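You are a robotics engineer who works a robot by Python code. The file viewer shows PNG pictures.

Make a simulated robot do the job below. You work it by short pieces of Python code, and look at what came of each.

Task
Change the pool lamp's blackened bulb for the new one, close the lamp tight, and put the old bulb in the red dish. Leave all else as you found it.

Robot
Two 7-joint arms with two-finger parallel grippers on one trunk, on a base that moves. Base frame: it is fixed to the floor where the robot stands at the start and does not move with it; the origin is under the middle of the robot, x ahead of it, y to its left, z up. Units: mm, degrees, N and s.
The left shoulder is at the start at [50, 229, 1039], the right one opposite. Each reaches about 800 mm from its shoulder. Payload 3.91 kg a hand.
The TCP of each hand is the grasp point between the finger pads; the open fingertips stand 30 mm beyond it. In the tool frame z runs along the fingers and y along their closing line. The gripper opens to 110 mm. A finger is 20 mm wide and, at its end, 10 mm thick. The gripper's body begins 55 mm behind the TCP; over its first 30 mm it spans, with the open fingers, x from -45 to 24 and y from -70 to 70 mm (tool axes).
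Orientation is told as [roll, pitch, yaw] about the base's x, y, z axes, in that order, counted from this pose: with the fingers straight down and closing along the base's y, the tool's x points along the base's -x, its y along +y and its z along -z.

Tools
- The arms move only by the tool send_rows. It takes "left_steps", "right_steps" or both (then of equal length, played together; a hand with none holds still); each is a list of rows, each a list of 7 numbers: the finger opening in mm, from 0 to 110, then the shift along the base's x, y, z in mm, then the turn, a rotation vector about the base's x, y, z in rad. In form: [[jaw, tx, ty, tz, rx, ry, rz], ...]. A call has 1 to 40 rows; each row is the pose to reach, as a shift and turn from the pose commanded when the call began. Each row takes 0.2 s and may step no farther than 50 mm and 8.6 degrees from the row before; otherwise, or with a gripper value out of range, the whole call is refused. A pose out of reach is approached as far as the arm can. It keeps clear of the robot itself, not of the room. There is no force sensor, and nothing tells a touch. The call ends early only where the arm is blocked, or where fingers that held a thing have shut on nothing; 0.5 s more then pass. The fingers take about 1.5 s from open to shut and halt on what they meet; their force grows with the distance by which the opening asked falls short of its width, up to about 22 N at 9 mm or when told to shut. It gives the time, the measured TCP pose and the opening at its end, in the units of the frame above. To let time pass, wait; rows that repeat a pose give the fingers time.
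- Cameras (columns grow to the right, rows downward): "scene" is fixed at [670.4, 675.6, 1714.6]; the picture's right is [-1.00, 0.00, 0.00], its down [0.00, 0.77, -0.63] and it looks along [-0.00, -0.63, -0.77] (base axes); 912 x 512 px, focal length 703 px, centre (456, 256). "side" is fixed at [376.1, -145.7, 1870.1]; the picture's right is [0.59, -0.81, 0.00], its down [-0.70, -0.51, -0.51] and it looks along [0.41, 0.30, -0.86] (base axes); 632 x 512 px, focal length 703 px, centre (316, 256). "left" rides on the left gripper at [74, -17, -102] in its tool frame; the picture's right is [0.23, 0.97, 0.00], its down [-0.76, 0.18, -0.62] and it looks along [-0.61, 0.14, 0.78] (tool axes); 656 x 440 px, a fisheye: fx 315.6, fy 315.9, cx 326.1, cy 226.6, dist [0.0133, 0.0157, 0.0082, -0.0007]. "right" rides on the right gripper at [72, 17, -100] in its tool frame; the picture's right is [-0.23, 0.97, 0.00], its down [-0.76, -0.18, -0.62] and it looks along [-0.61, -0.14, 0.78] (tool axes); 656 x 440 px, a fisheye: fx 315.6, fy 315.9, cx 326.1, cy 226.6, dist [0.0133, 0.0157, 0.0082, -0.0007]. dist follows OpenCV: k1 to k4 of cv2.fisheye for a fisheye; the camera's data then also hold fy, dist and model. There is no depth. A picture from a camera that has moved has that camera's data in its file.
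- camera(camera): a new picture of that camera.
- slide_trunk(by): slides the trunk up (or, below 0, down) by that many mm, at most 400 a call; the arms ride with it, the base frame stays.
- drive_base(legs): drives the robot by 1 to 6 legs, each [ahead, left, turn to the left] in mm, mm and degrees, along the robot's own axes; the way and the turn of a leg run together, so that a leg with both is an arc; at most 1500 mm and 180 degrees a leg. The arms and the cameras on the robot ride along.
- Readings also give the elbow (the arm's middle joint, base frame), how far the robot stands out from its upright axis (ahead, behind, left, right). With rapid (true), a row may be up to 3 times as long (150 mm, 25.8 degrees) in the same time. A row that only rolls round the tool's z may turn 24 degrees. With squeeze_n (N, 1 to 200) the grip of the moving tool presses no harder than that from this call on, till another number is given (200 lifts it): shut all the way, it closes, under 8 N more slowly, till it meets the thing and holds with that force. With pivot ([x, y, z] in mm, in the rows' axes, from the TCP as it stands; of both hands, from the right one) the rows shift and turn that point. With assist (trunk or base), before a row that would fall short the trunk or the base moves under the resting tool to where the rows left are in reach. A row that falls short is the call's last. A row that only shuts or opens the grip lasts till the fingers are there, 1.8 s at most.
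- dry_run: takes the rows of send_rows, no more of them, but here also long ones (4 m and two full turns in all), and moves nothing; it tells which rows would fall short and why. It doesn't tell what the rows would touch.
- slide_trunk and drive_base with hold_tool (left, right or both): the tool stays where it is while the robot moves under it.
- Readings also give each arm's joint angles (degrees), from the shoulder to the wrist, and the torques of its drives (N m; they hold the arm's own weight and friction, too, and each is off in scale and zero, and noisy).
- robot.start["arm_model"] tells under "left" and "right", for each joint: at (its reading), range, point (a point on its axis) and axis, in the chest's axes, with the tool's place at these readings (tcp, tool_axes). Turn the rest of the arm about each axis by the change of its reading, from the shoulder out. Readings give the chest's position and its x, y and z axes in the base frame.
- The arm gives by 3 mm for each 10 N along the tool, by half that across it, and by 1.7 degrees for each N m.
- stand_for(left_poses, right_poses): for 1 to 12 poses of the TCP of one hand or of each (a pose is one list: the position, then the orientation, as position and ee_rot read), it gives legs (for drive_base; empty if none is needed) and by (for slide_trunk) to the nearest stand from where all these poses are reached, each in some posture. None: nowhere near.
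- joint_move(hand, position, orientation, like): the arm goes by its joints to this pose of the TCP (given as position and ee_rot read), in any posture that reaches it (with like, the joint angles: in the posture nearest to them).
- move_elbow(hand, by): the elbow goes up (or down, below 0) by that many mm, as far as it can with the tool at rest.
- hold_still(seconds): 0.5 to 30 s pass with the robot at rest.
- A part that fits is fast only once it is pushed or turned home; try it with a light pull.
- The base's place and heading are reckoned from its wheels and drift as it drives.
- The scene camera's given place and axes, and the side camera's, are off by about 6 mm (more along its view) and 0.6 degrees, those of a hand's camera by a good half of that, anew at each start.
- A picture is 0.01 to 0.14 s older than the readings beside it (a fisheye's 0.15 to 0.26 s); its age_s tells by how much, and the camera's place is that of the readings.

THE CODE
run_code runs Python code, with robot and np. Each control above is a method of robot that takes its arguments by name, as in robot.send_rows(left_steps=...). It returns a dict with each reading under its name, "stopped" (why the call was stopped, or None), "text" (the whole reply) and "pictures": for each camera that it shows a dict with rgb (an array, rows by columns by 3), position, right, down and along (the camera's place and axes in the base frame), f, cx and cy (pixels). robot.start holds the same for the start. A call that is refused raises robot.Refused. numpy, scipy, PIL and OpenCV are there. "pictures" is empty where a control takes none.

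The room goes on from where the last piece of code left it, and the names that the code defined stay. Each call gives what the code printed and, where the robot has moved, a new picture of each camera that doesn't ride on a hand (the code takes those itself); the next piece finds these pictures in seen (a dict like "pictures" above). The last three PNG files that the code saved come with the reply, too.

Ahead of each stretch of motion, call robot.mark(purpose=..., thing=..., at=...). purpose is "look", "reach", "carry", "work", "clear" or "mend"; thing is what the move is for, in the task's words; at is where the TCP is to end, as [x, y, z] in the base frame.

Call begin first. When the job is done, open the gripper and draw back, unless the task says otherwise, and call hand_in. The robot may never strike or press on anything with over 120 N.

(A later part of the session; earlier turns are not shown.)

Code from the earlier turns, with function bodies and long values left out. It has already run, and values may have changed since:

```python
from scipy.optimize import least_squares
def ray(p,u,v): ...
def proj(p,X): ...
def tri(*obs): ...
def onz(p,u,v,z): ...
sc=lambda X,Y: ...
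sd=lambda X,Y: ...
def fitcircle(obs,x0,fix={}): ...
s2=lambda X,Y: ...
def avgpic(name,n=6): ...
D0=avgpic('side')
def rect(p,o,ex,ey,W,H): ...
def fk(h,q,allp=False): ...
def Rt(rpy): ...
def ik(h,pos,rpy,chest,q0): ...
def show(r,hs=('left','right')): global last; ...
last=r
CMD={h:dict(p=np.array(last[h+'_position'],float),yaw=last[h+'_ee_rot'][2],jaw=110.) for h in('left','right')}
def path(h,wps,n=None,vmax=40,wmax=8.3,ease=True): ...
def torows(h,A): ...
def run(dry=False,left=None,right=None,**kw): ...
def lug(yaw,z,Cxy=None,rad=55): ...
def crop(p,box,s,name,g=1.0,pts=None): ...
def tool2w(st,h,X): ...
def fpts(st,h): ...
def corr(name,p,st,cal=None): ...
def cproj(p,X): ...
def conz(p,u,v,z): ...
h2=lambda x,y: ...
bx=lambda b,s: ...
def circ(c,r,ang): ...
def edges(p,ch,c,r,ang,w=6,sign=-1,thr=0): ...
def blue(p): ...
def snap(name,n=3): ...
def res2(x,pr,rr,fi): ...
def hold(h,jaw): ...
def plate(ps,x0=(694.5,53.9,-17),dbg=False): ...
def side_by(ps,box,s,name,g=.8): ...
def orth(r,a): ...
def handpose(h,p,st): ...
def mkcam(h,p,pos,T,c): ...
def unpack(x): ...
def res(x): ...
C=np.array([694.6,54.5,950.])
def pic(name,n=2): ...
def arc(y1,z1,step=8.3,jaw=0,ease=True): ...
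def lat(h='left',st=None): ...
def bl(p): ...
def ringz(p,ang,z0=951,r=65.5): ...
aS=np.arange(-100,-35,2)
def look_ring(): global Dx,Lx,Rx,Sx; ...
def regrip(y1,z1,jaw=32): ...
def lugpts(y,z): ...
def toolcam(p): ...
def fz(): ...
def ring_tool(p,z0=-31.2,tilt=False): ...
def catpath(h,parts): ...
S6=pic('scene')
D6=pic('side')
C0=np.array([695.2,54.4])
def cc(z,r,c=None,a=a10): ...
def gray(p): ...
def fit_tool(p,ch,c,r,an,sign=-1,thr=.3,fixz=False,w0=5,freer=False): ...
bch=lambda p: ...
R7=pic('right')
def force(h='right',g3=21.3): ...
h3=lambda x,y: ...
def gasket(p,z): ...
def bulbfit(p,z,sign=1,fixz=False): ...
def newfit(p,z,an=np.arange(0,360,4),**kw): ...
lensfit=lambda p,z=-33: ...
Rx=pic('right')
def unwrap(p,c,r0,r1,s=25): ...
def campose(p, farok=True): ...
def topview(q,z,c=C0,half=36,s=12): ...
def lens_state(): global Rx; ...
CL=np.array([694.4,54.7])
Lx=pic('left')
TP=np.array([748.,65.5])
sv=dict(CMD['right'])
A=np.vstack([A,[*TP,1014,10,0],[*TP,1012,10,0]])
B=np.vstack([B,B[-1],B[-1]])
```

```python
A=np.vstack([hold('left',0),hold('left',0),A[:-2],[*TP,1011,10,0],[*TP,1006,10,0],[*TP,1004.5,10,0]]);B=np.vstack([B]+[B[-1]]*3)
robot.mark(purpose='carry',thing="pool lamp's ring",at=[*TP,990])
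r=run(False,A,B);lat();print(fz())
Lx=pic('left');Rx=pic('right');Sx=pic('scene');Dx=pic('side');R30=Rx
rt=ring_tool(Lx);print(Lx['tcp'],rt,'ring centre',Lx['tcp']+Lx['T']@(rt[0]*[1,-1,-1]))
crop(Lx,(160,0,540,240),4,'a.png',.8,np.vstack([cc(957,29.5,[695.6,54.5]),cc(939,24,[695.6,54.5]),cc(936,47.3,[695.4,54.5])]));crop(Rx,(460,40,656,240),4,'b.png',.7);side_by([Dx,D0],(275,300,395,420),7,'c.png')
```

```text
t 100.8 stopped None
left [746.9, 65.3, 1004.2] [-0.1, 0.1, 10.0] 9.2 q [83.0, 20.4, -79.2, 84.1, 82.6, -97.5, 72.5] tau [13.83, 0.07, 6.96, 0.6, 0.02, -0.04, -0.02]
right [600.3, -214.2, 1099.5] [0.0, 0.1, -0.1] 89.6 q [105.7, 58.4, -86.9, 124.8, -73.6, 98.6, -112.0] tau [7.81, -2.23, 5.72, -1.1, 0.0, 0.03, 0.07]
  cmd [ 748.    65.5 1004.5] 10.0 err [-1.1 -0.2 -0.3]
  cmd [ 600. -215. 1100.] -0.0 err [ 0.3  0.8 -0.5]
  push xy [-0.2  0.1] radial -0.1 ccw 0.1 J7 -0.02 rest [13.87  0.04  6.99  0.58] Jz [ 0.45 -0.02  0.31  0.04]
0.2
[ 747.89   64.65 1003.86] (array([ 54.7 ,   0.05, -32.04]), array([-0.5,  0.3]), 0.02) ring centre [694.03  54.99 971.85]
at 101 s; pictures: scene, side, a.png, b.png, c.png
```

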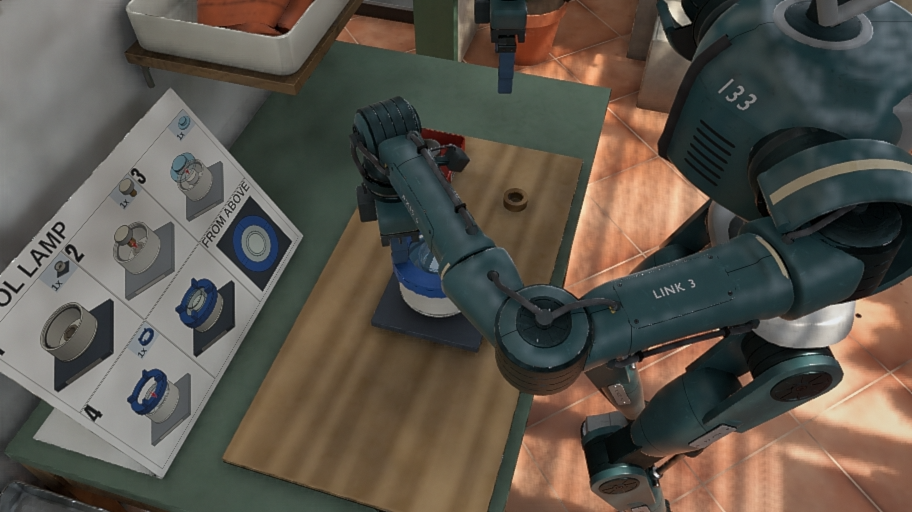

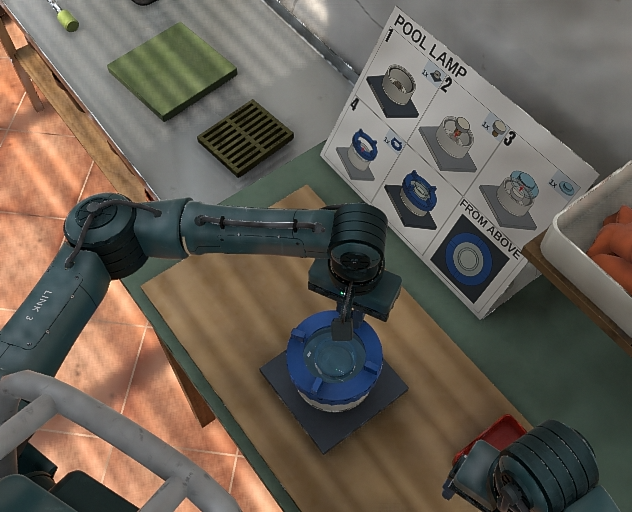

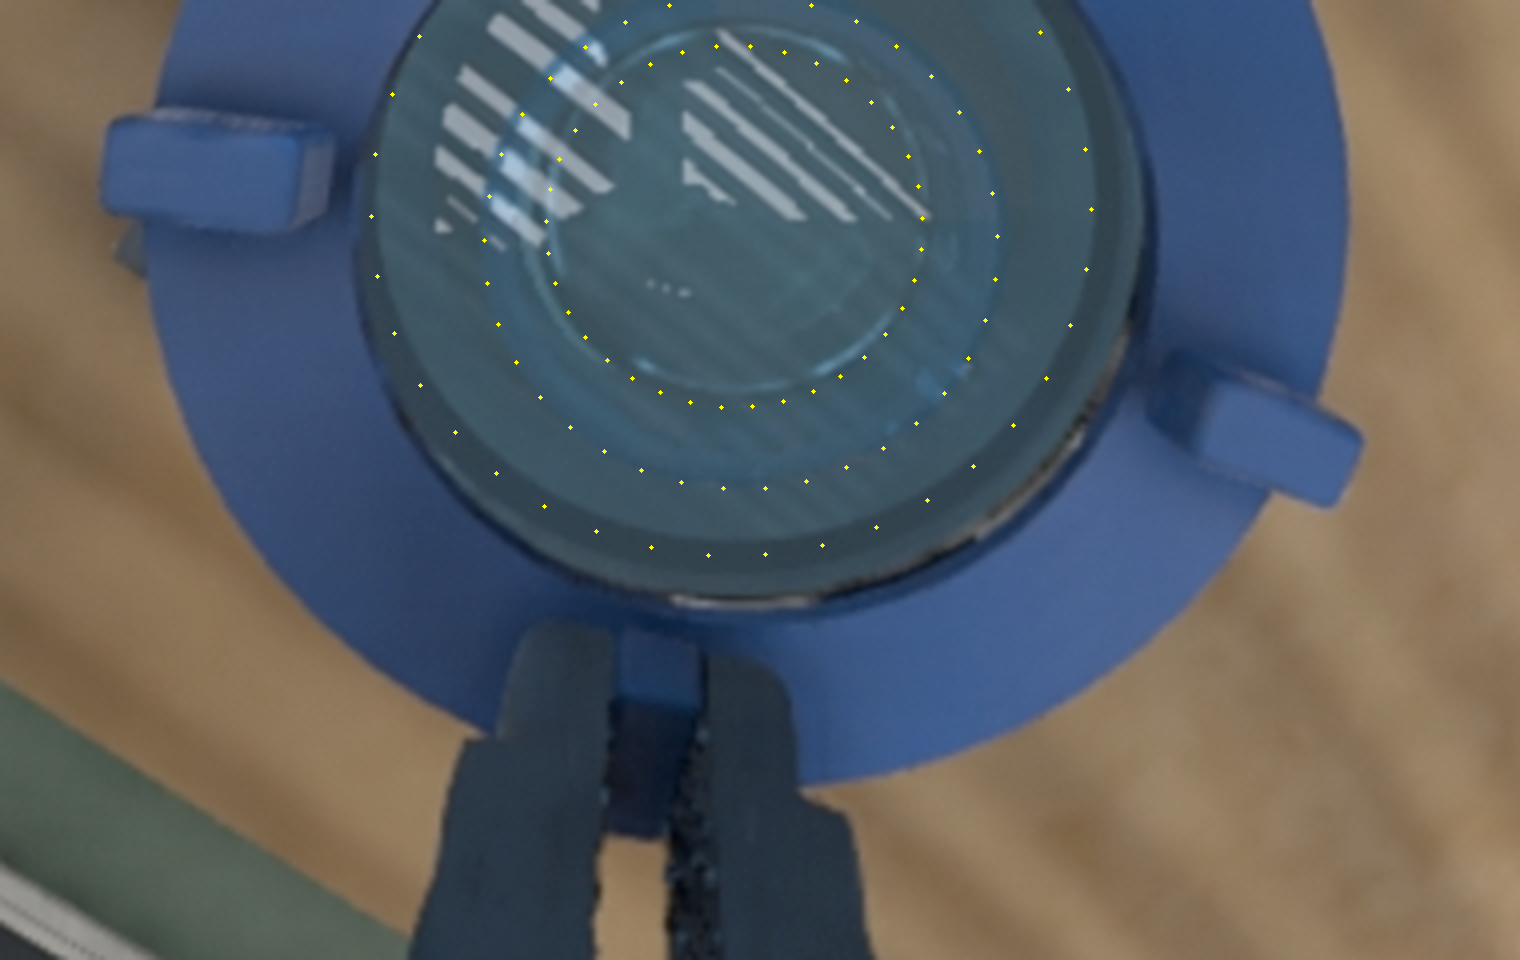

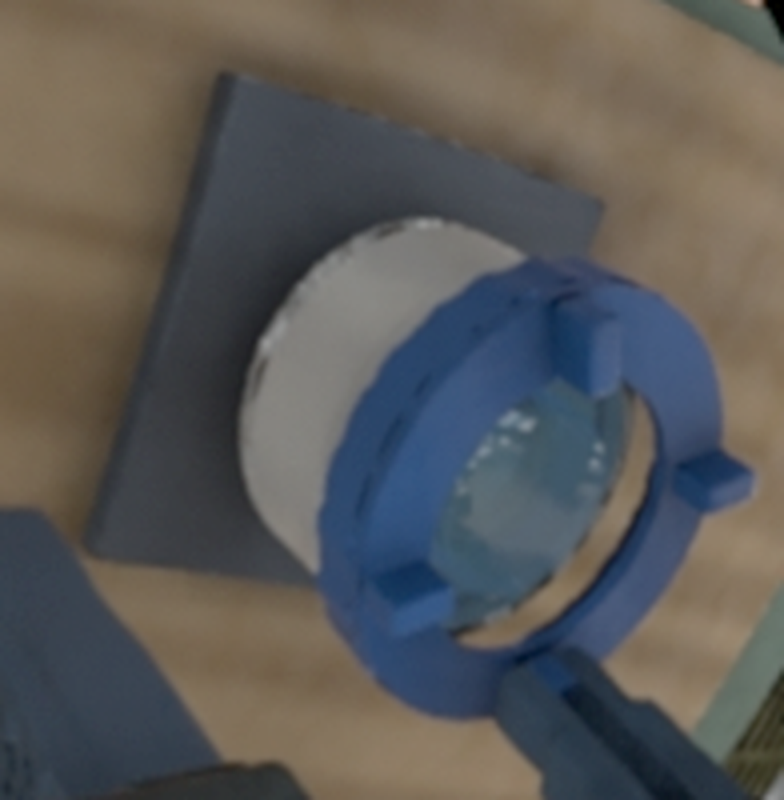

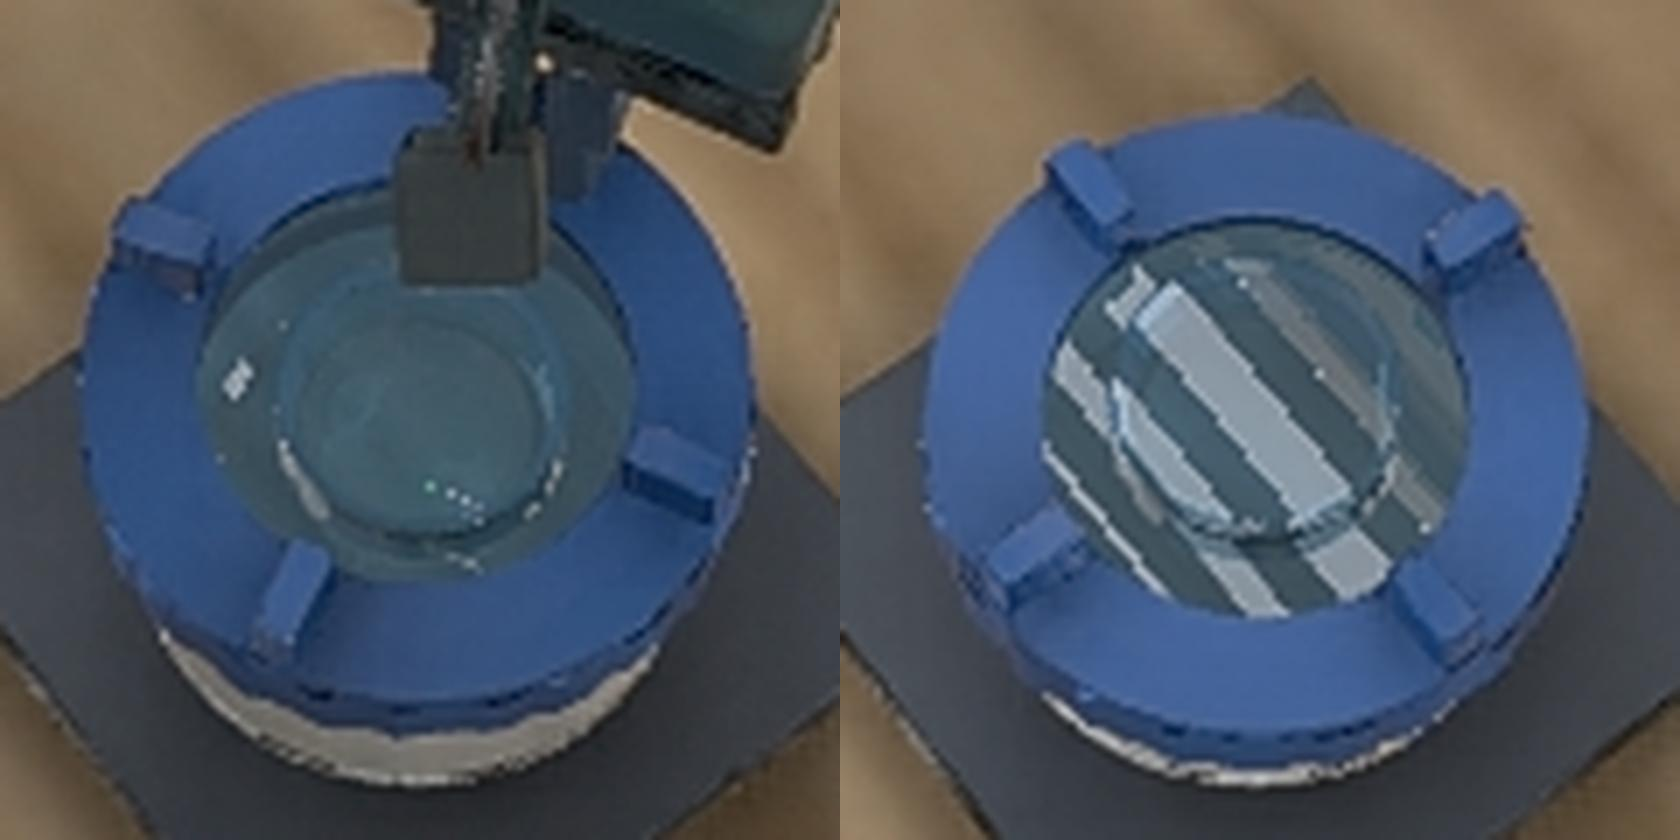

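```python
Lx=pic('left',5)
g=fit_tool(Lx,Lx['rgb'][...,1].astype(float),[55.5,0,-68],47.3,np.arange(160,290,3),sign=-1,w0=2.5,thr=.1,fixz=True);print(g,ring_tool(Lx))
print(fit_tool(Lx,Lx['rgb'][...,1].astype(float),[55.5,0,-68],47.3,np.arange(135,305,3),sign=-1,w0=2.5,thr=.1))
def ringside(p,z,an):
    e=edges(p,bl(p),[*C0,z],65.5,an,w=5,thr=.8);X=np.array([conz(p,*uv,z)[:2] for uv in e])
    s=least_squares(lambda c:np.linalg.norm(X-c[:2],axis=1)-c[2],[*C0,65.5],loss='soft_l1',f_scale=.3);return s.x.round(2),len(e)
an=np.r_[np.arange(45,62,2),np.arange(84,90,2),np.arange(112,130,2),np.arange(-62,-28,2)]
print(ringside(Dx,971.8,an),ringside(corr('side',D0,None),950,an))
```

```text
(array([ 55.76,   0.66, -68.  ]), 47.3, 44, 0.1) (array([ 54.68,   0.05, -32.07]), array([-0.5,  0.4]), 0.0)
(array([ 55.45,   0.4 , -68.83]), 47.3, 57, 0.01)
(array([693.85,  54.27,  66.05]), 38) (array([694.66,  54.51,  66.28]), 38)
at 101 s; pictures: none, as the robot has not moved
```

```python
TP=np.array([748.,65.3])
r=run(False,np.array([[*TP,z,10,0] for z in(1001,997.5,994.5,992,990.5,989.3)]));lat();look_ring();print(Lx['tcp'],ring_tool(Lx),'pull',fz())
```

```text
t 102.2 stopped None
left [749.3, 64.8, 990.7] [-0.1, 0.1, 10.0] 9.2 q [81.8, 20.2, -79.8, 83.5, 81.5, -96.4, 72.1] tau [12.57, -1.55, 6.52, 0.56, 0.05, 0.34, 0.0]
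  cmd [748.   65.3 989.3] 10.0 err [ 1.3 -0.5  1.4]
  push xy [ 0.5 -1.5] radial 0.3 ccw -1.6 J7 0.0 rest [12.45 -0.91  6.24  0.42] Jz [ 0.45 -0.02  0.31  0.05]
(array([695.49,  54.23, -16.93]), 162, 0.95) ring z None (958.63, 11)
[750.46  64.39 989.85] (array([ 55.12,  -0.07, -31.57]), array([-0. , -0.2]), 0.01) pull -2.2
at 102 s; pictures: scene, side, a.png, b.png
```

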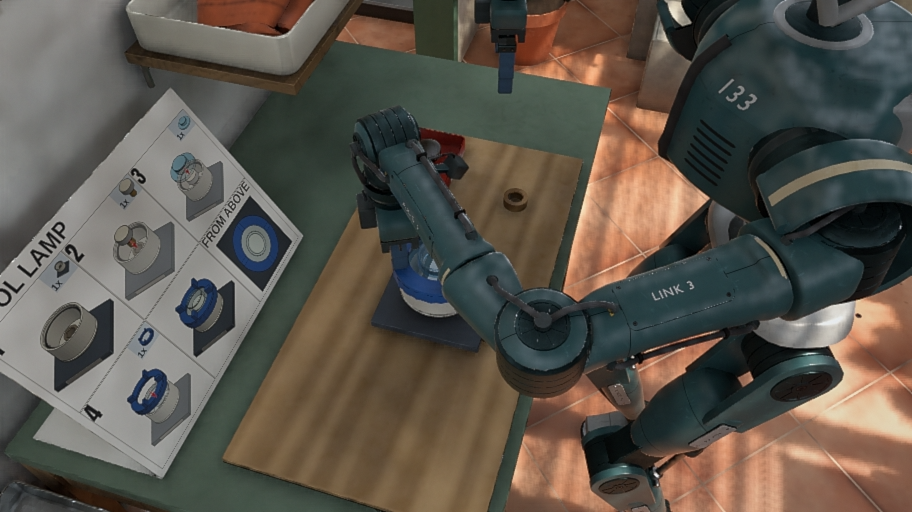

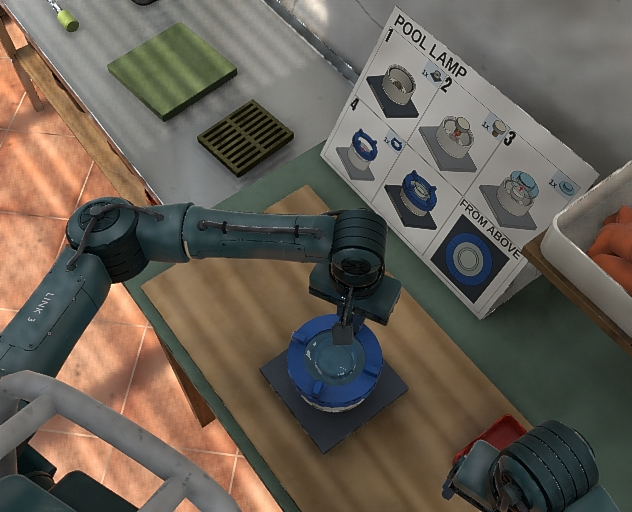

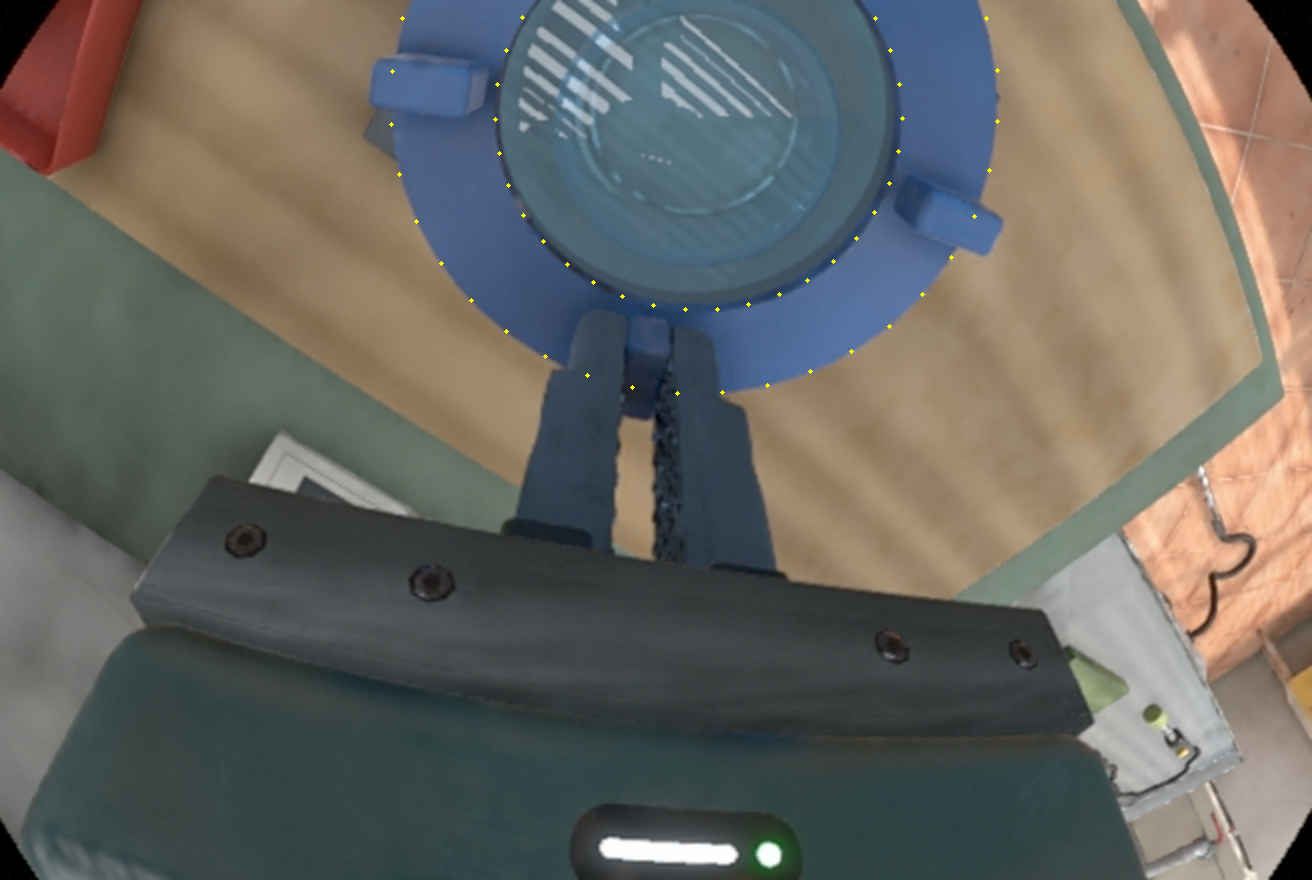

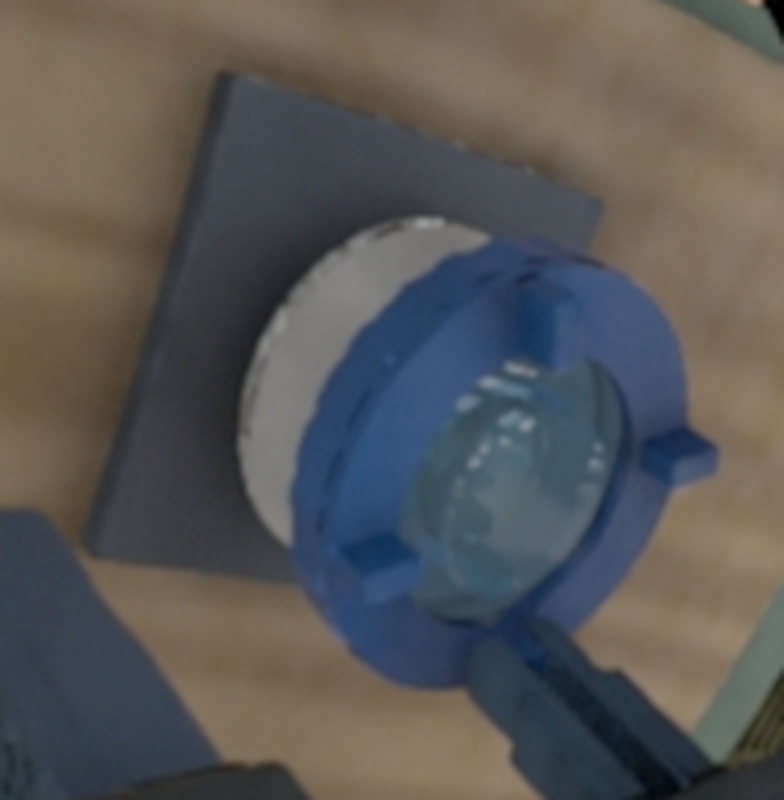

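```python
Cm=C.copy()
def ringz(p,ang,z0=951,r=65.5):
    q=edges(p,bl(p),[Cm[0],Cm[1],z0],r,ang,w=7,thr=.8);zs=[]
    for uv in q: zs.append(least_squares(lambda z:np.hypot(*(conz(p,*uv,z[0])[:2]-Cm[:2]))-r,[z0]).x[0])
    return (round(float(np.median(zs)),2),len(zs)) if zs else None
C=np.array([693.8,55.6,950]);RAD=55.1
A=arc(-95,987.8)
robot.mark(purpose='work',thing="pool lamp's ring",at=A[-1][:3].tolist())
r=run(False,A);lat();look_ring();print(Lx['tcp'],ring_tool(Lx),'pull',fz())
```

```text
t 105.5 stopped None
left [689.3, 0.2, 990.5] [0.3, 0.1, -95.2] 9.2 q [83.8, 14.0, -84.2, 91.5, 83.9, -94.4, -18.6] tau [11.22, -1.46, 5.02, 0.88, 0.49, 0.04, -0.05]
  cmd [689.    0.7 987.8] -95.0 err [ 0.3 -0.5  2.7]
  push xy [-2.2 -0.7] radial 0.9 ccw -2.1 J7 -0.05 rest [11.71 -0.67  5.07  0.23] Jz [ 0.39 -0.02  0.32  0.03]
(array([695.58,  54.15, -16.98]), 154, 0.85) ring z (957.22, 22) None
[689.84   0.18 989.09] (array([ 55.24,   0.46, -31.45]), array([0.3, 0.2]), 0.01) pull -6.4
at 105 s; pictures: scene, side, a.png, b.png
```

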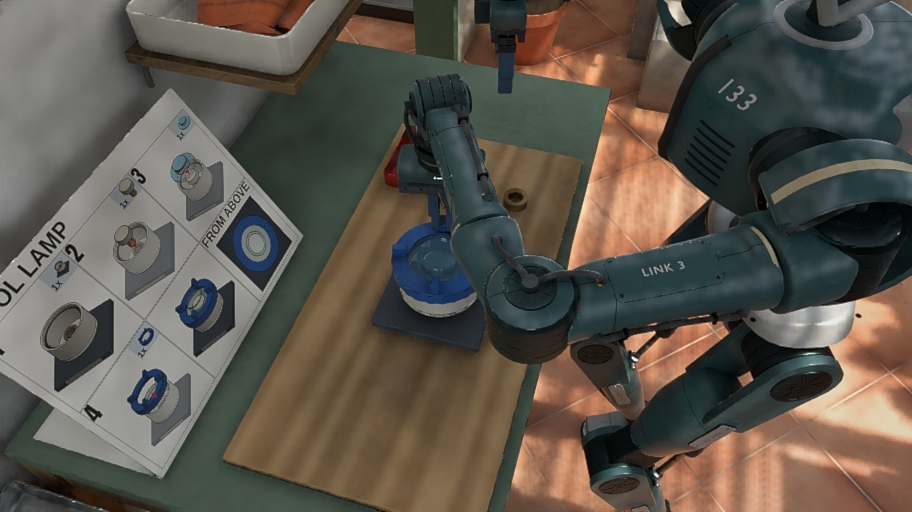

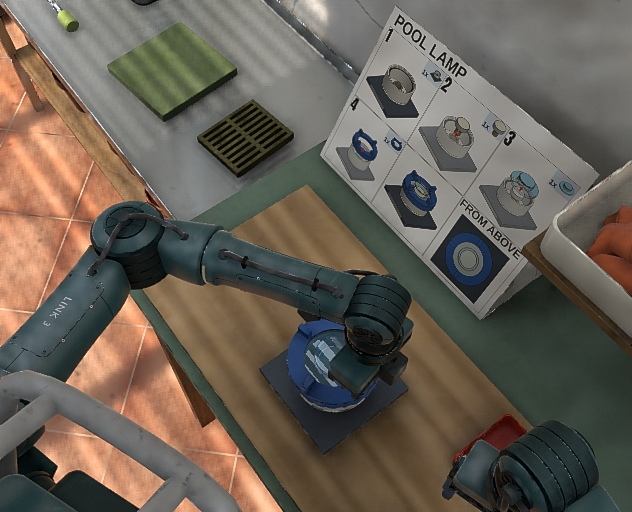

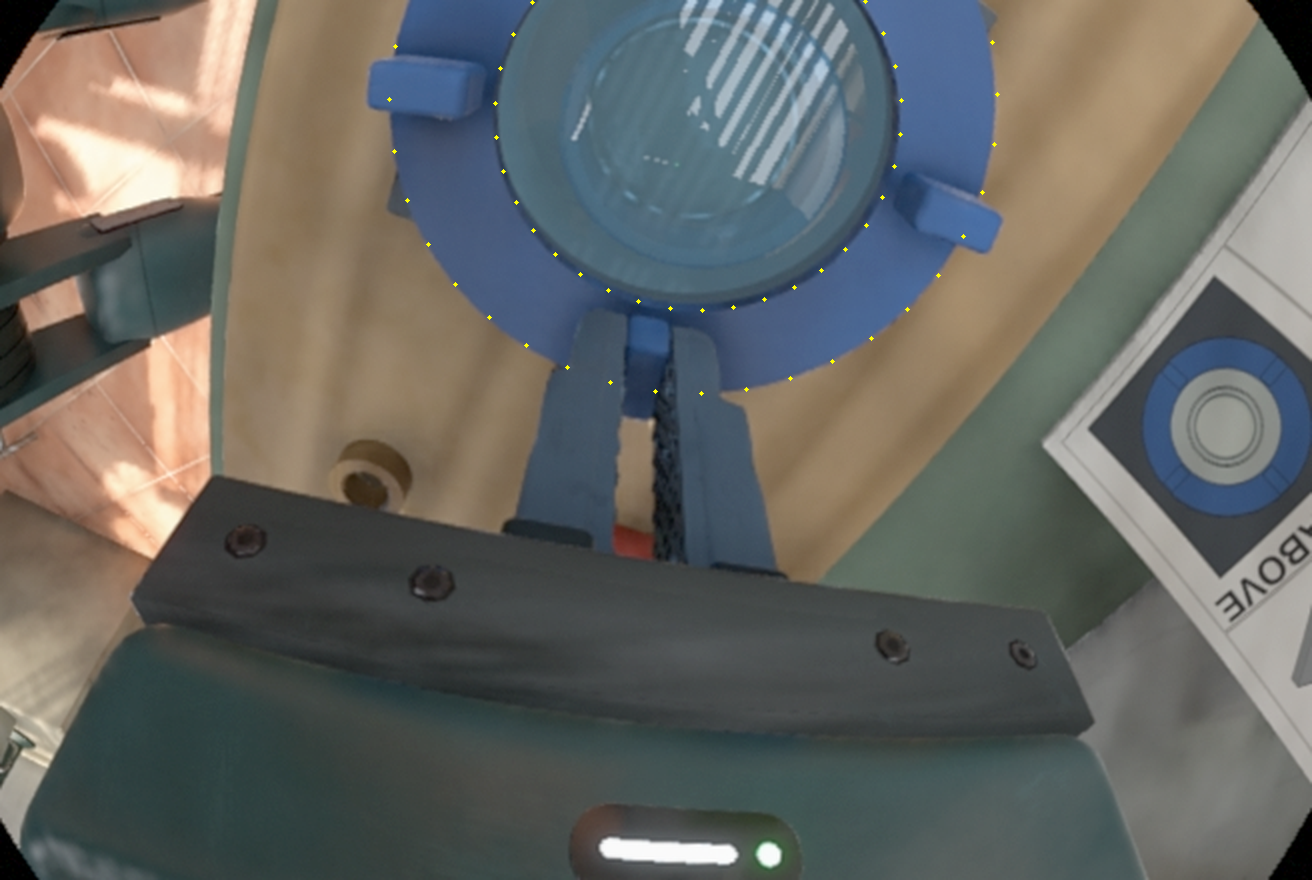

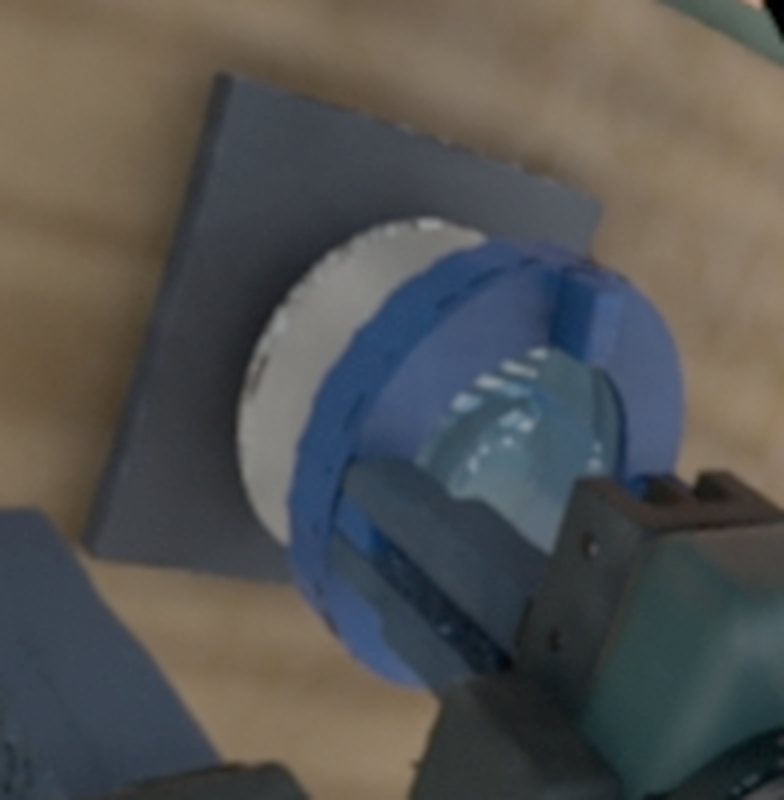

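```python
A=arc(-200,987.6)
robot.mark(purpose='work',thing="pool lamp's ring",at=A[-1][:3].tolist())
r=run(False,A);lat();look_ring();print(Lx['tcp'],ring_tool(Lx),'pull',fz())
def take(y,z):
    global RAD,Lx
    A,B=regrip(y,z)
    robot.mark(purpose='reach',thing="pool lamp's ring",at=B[-1][:3].tolist())
    r=run(False,np.vstack([A,B[:-1]]),rapid=True)
    if r['stopped']: return False
    r=run(False,B[-1:]);lat();Lx=pic('left');rt=ring_tool(Lx);print(rt,Lx['tcp'],fz())
    ok=8<r['left_gripper_width']<11 and abs(rt[0][0]-RAD)<2
    if ok: RAD=float(rt[0][0])
    return ok
if not r['stopped'] and take(70.5,988.2):
    A=arc(-200,984.8)
    robot.mark(purpose='work',thing="pool lamp's ring",at=A[-1][:3].tolist())
    r=run(False,A);lat();look_ring();print(Lx['tcp'],ring_tool(Lx),'pull',fz())
```

```text
t 108.6 stopped None
left [641.5, 72.9, 988.2] [0.1, 0.1, 160.1] 9.2 q [84.5, 29.6, -85.8, 110.8, 86.0, -93.0, -119.1] tau [9.89, -1.11, 5.78, 1.25, 0.45, 0.26, -0.29]
  cmd [642.   74.4 987.6] -200.0 err [-0.5 -1.5  0.6]
  push xy [-1.9 -1.5] radial 1.2 ccw 2.1 J7 -0.29 rest [10.31 -0.26  5.76  0.6 ] Jz [ 0.35 -0.02  0.31  0.02]
(array([695.49,  54.1 , -17.17]), 159, 0.79) ring z (955.83, 33) (956.12, 24)
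[641.73  72.74 987.63] (array([ 55.32,   0.88, -31.39]), array([0.8, 0.5]), 0.09) pull -3.5
t 114.0 stopped None
left [713.4, 106.6, 988.7] [0.0, -0.1, 70.5] 32.4 q [83.1, 30.6, -83.2, 97.0, 84.4, -94.0, 136.1] tau [12.67, -0.13, 6.94, 0.44, -0.01, 0.03, -0.03]
  cmd [712.2 107.5 988.2] 70.5 err [ 1.2 -0.9  0.5]
t 114.8 stopped None
left [713.4, 106.6, 988.7] [0.0, -0.1, 70.5] 9.4 q [83.1, 30.6, -83.2, 97.0, 84.4, -94.0, 136.1] tau [12.88, -0.32, 6.83, 0.21, -0.02, -0.01, -0.01]
  cmd [712.2 107.5 988.2] 70.5 err [ 1.2 -0.9  0.5]
  push xy [0.1 0.1] radial 0.1 ccw -0.0 J7 -0.01 rest [12.86 -0.36  6.83  0.24] Jz [ 0.42 -0.01  0.32  0.03]
(array([ 55.57,  -0.1 , -30.96]), array([-0.1, -0.5]), 0.02) [714.03 106.43 987.54] -0.8
t 122.0 stopped None
left [642.2, 73.3, 984.3] [0.1, 0.0, 160.0] 9.3 q [86.9, 29.8, -89.3, 110.9, 87.3, -90.1, -119.2] tau [10.32, 0.03, 5.77, 0.64, 0.13, -0.07, -0.19]
  cmd [641.6  74.6 984.8] -200.0 err [ 0.6 -1.3 -0.5]
  push xy [-0.6  0.2] radial 0.7 ccw 0.0 J7 -0.19 rest [10.47  0.05  5.89  0.47] Jz [ 0.34 -0.01  0.31  0.01]
(array([695.52,  54.17, -17.23]), 159, 0.94) ring z (952.93, 33) (953.42, 24)
[642.61  73.53 983.94] (array([ 55.59,   0.62, -31.02]), array([0.6, 0.2]), 0.09) pull -3.1
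at 122 s; pictures: scene, side, a.png, b.png
```

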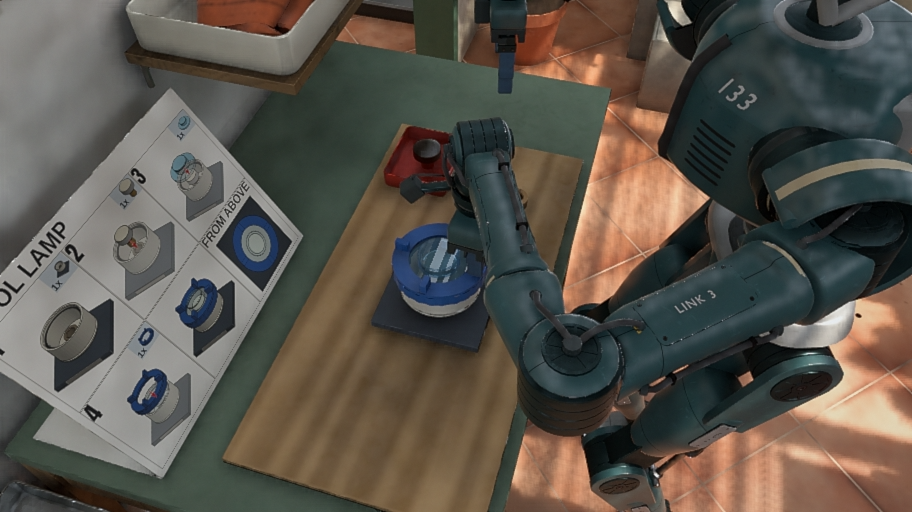

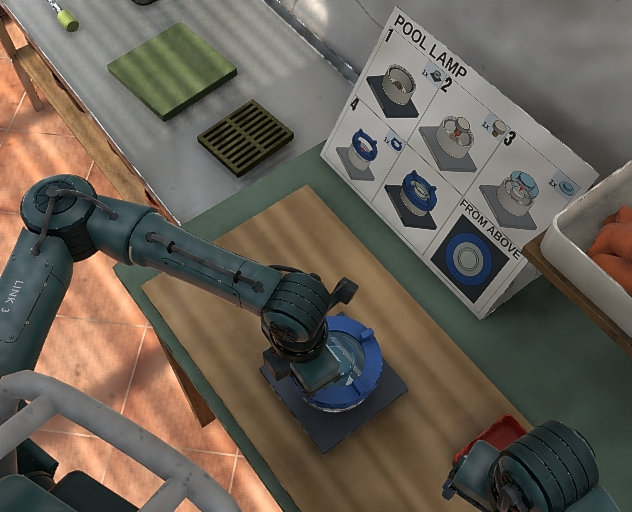

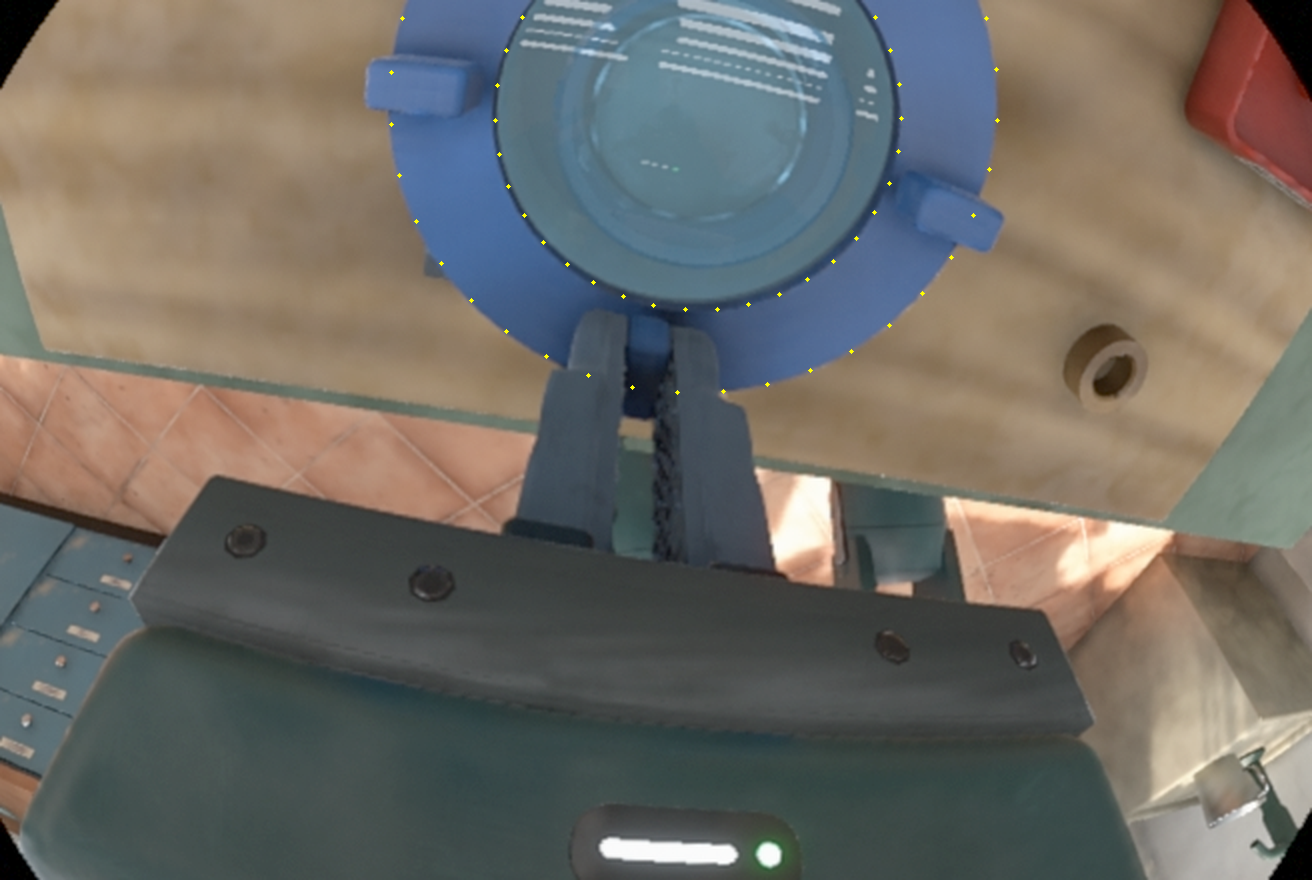

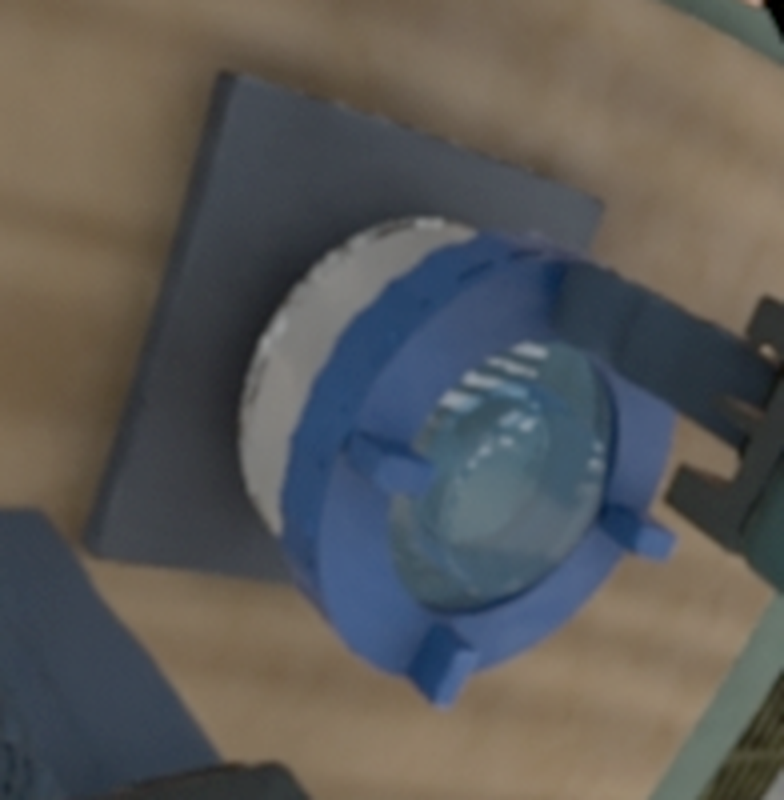

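```python
if take(70.3,985.3):
    A=arc(-160,982.6)
    robot.mark(purpose='work',thing="pool lamp's ring",at=lug(-197,982,rad=RAD).tolist())
    r=run(False,A);lat();look_ring();print(Lx['tcp'],ring_tool(Lx),'pull',fz())
```

```text
t 127.4 stopped None
left [714.1, 107.4, 985.8] [0.2, 0.2, 70.4] 32.5 q [87.5, 30.9, -89.1, 96.7, 88.0, -89.8, 135.9] tau [12.42, 0.41, 6.73, 0.19, -0.06, 0.06, -0.05]
  cmd [712.5 107.9 985.3] 70.3 err [ 1.6 -0.5  0.5]
t 128.2 stopped None
left [713.9, 107.5, 985.5] [0.2, 0.2, 70.4] 9.6 q [87.4, 30.9, -89.1, 96.8, 88.0, -89.8, 135.9] tau [13.04, -0.3, 7.13, -0.18, -0.04, 0.04, -0.02]
  cmd [712.5 107.9 985.3] 70.3 err [ 1.4 -0.4  0.2]
  push xy [ 0.2 -0.1] radial -0.0 ccw -0.3 J7 -0.02 rest [12.98 -0.29  7.08 -0.13] Jz [ 0.42 -0.01  0.32  0.01]
(array([ 55.25,  -0.26, -31.73]), array([-0.5, -0.4]), 0.08) [714.52 107.2  985.1 ] -0.2
t 134.4 stopped None
left [644.1, 34.8, 982.6] [0.1, 0.0, -159.3] 9.7 q [88.4, 22.6, -91.0, 106.5, 87.9, -88.7, -75.5] tau [12.07, 0.48, 6.89, 0.22, -0.16, -0.37, -0.5]
  cmd [641.9  36.7 982.6] -160.0 err [ 2.2 -1.9  0. ]
  push xy [0.6 1.8] radial -1.2 ccw -1.5 J7 -0.5 rest [11.94 -0.26  7.2   0.5 ] Jz [ 0.35 -0.01  0.31  0.01]
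(array([695.53,  54.06, -17.23]), 170, 0.87) ring z (950.62, 28) (950.6, 15)
[644.36  34.24 982.23] (array([ 55.29,   1.22, -31.72]), array([0.7, 1.1]), 0.01) pull 0.6
at 134 s; pictures: scene, side, a.png, b.png
```

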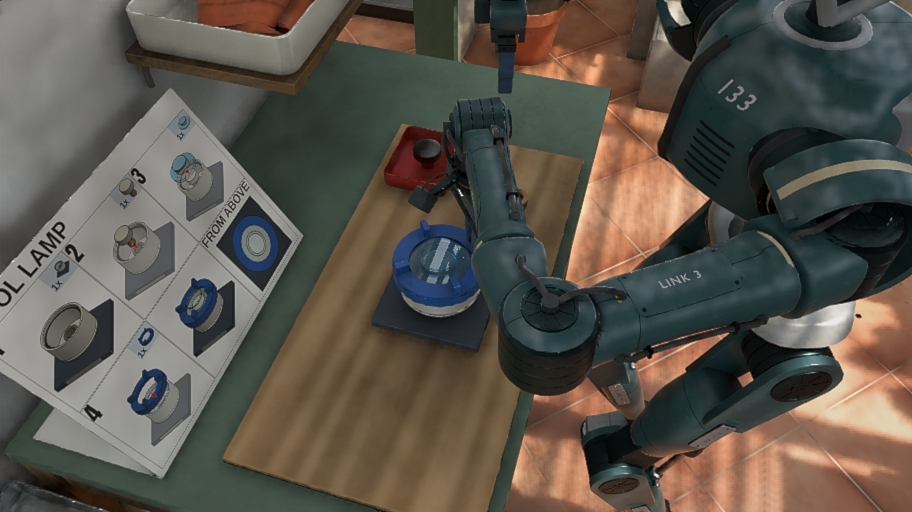

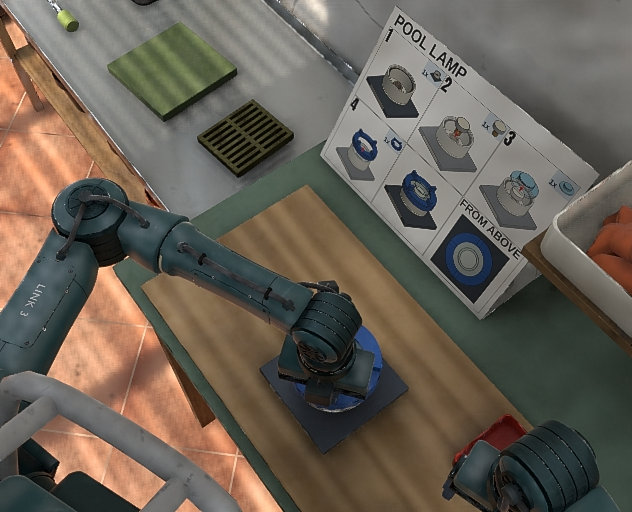

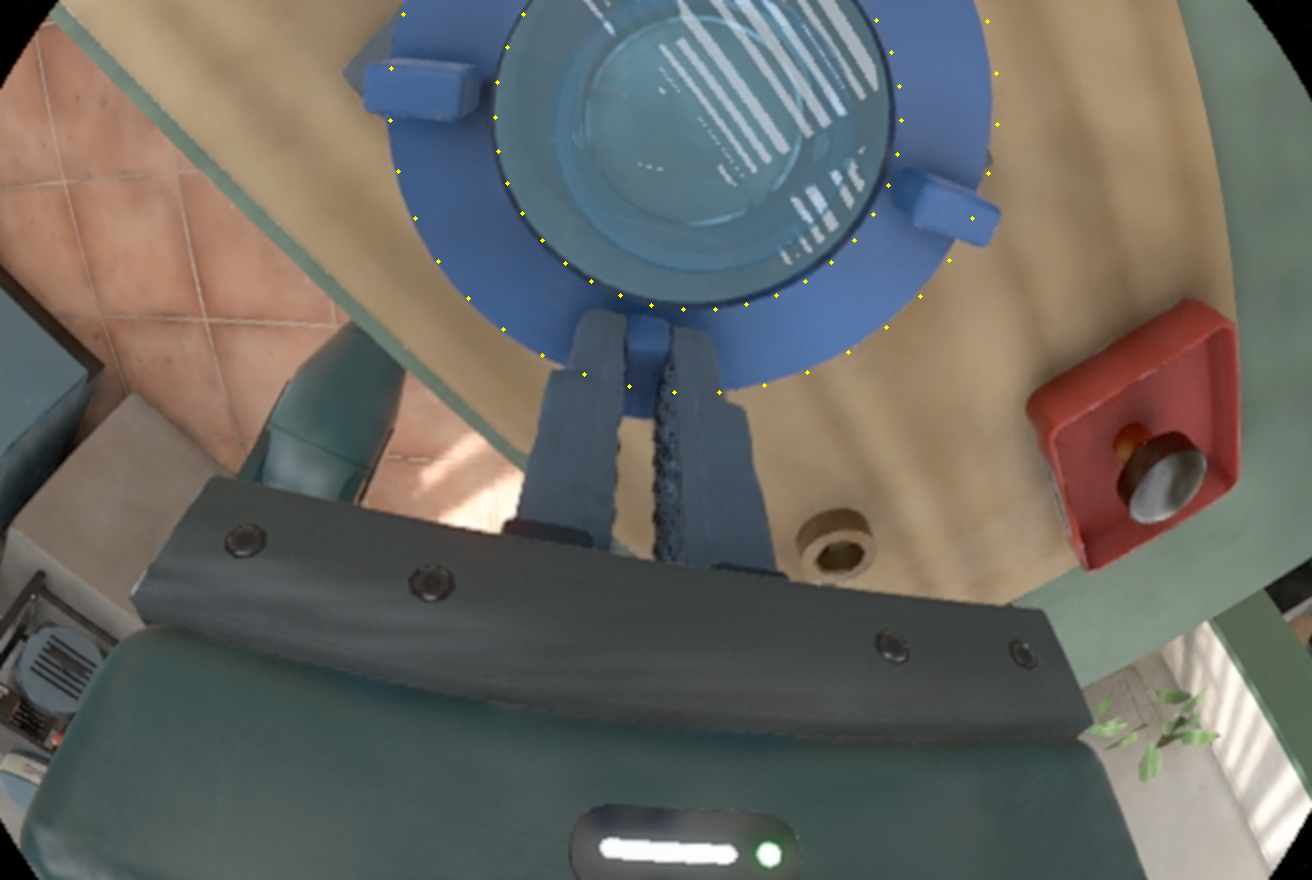

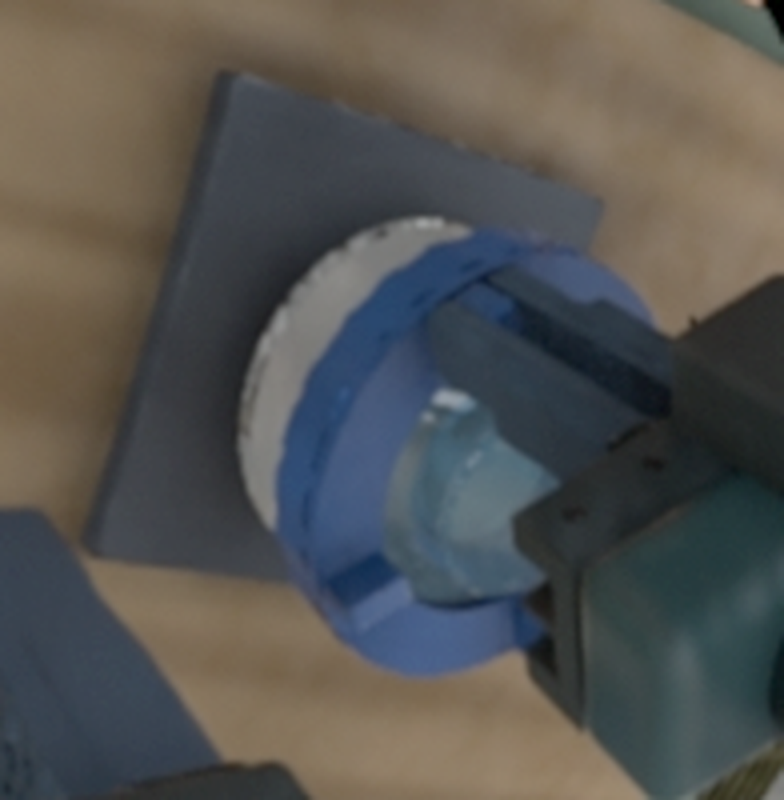

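```python
def tq():
    F=force('left',22.3)[0];a=np.radians(last['left_ee_rot'][2]);cw=-F@[-np.sin(a),np.cos(a)];return round(float(cw),1),round(float(-last['left_joint torques'][6]+cw*.055),2)
def ringangle():
    global Lx
    Lx=pic('left');rt=ring_tool(Lx);y=last['left_ee_rot'][2];y=y-360 if y>0 else y
    return round(y+rt[1].mean(),1),rt
prev=ringangle()[0]
for y in(-172,-183,-193,-201):
    r=run(False,arc(y,982.6+(y+160)/90,step=4,ease=False));an_,rt=ringangle();t_=tq();print('>> cmd',y,'ring',an_,rt,'cw N, Nm',t_,'z',ringz(pic('scene'),aS,950))
    if r['stopped'] or t_[1]>1.3 or an_-y>6: break
look_ring()
```

```text
t 135.3 stopped None
left [640.3, 43.6, 982.0] [0.4, 0.2, -171.4] 10.1 q [89.6, 24.6, -92.0, 108.4, 88.9, -87.6, -87.8] tau [12.31, 1.94, 6.26, -0.56, -0.36, -0.87, -0.47]
  cmd [639.1  47.9 982.5] -172.0 err [ 1.2 -4.3 -0.5]
>> cmd -172 ring -168.2 (array([ 55.14,   3.11, -31.64]), array([3.5, 3. ]), 0.01) cw N, Nm (4.0, 0.69) z (950.41, 29)
t 136.5 stopped None
left [637.9, 52.4, 982.5] [0.8, 0.2, 177.5] 12.3 q [89.4, 26.7, -91.8, 110.2, 88.8, -87.5, -99.1] tau [11.94, 4.16, 4.5, -0.63, -0.29, -2.07, -0.44]
  cmd [638.6  58.5 982.3] -183.0 err [-0.7 -6.1  0.2]
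>> cmd -183 ring -173.8 (array([ 56.78,   9.13, -28.55]), array([10.8,  6.7]), 0.36) cw N, Nm (9.7, 0.97) z (945.44, 32)
(array([692.72,  57.39, -20.11]), 168, 0.83) ring z (945.29, 32) (950.25, 21)
at 136 s; pictures: scene, side, a.png, b.png
```

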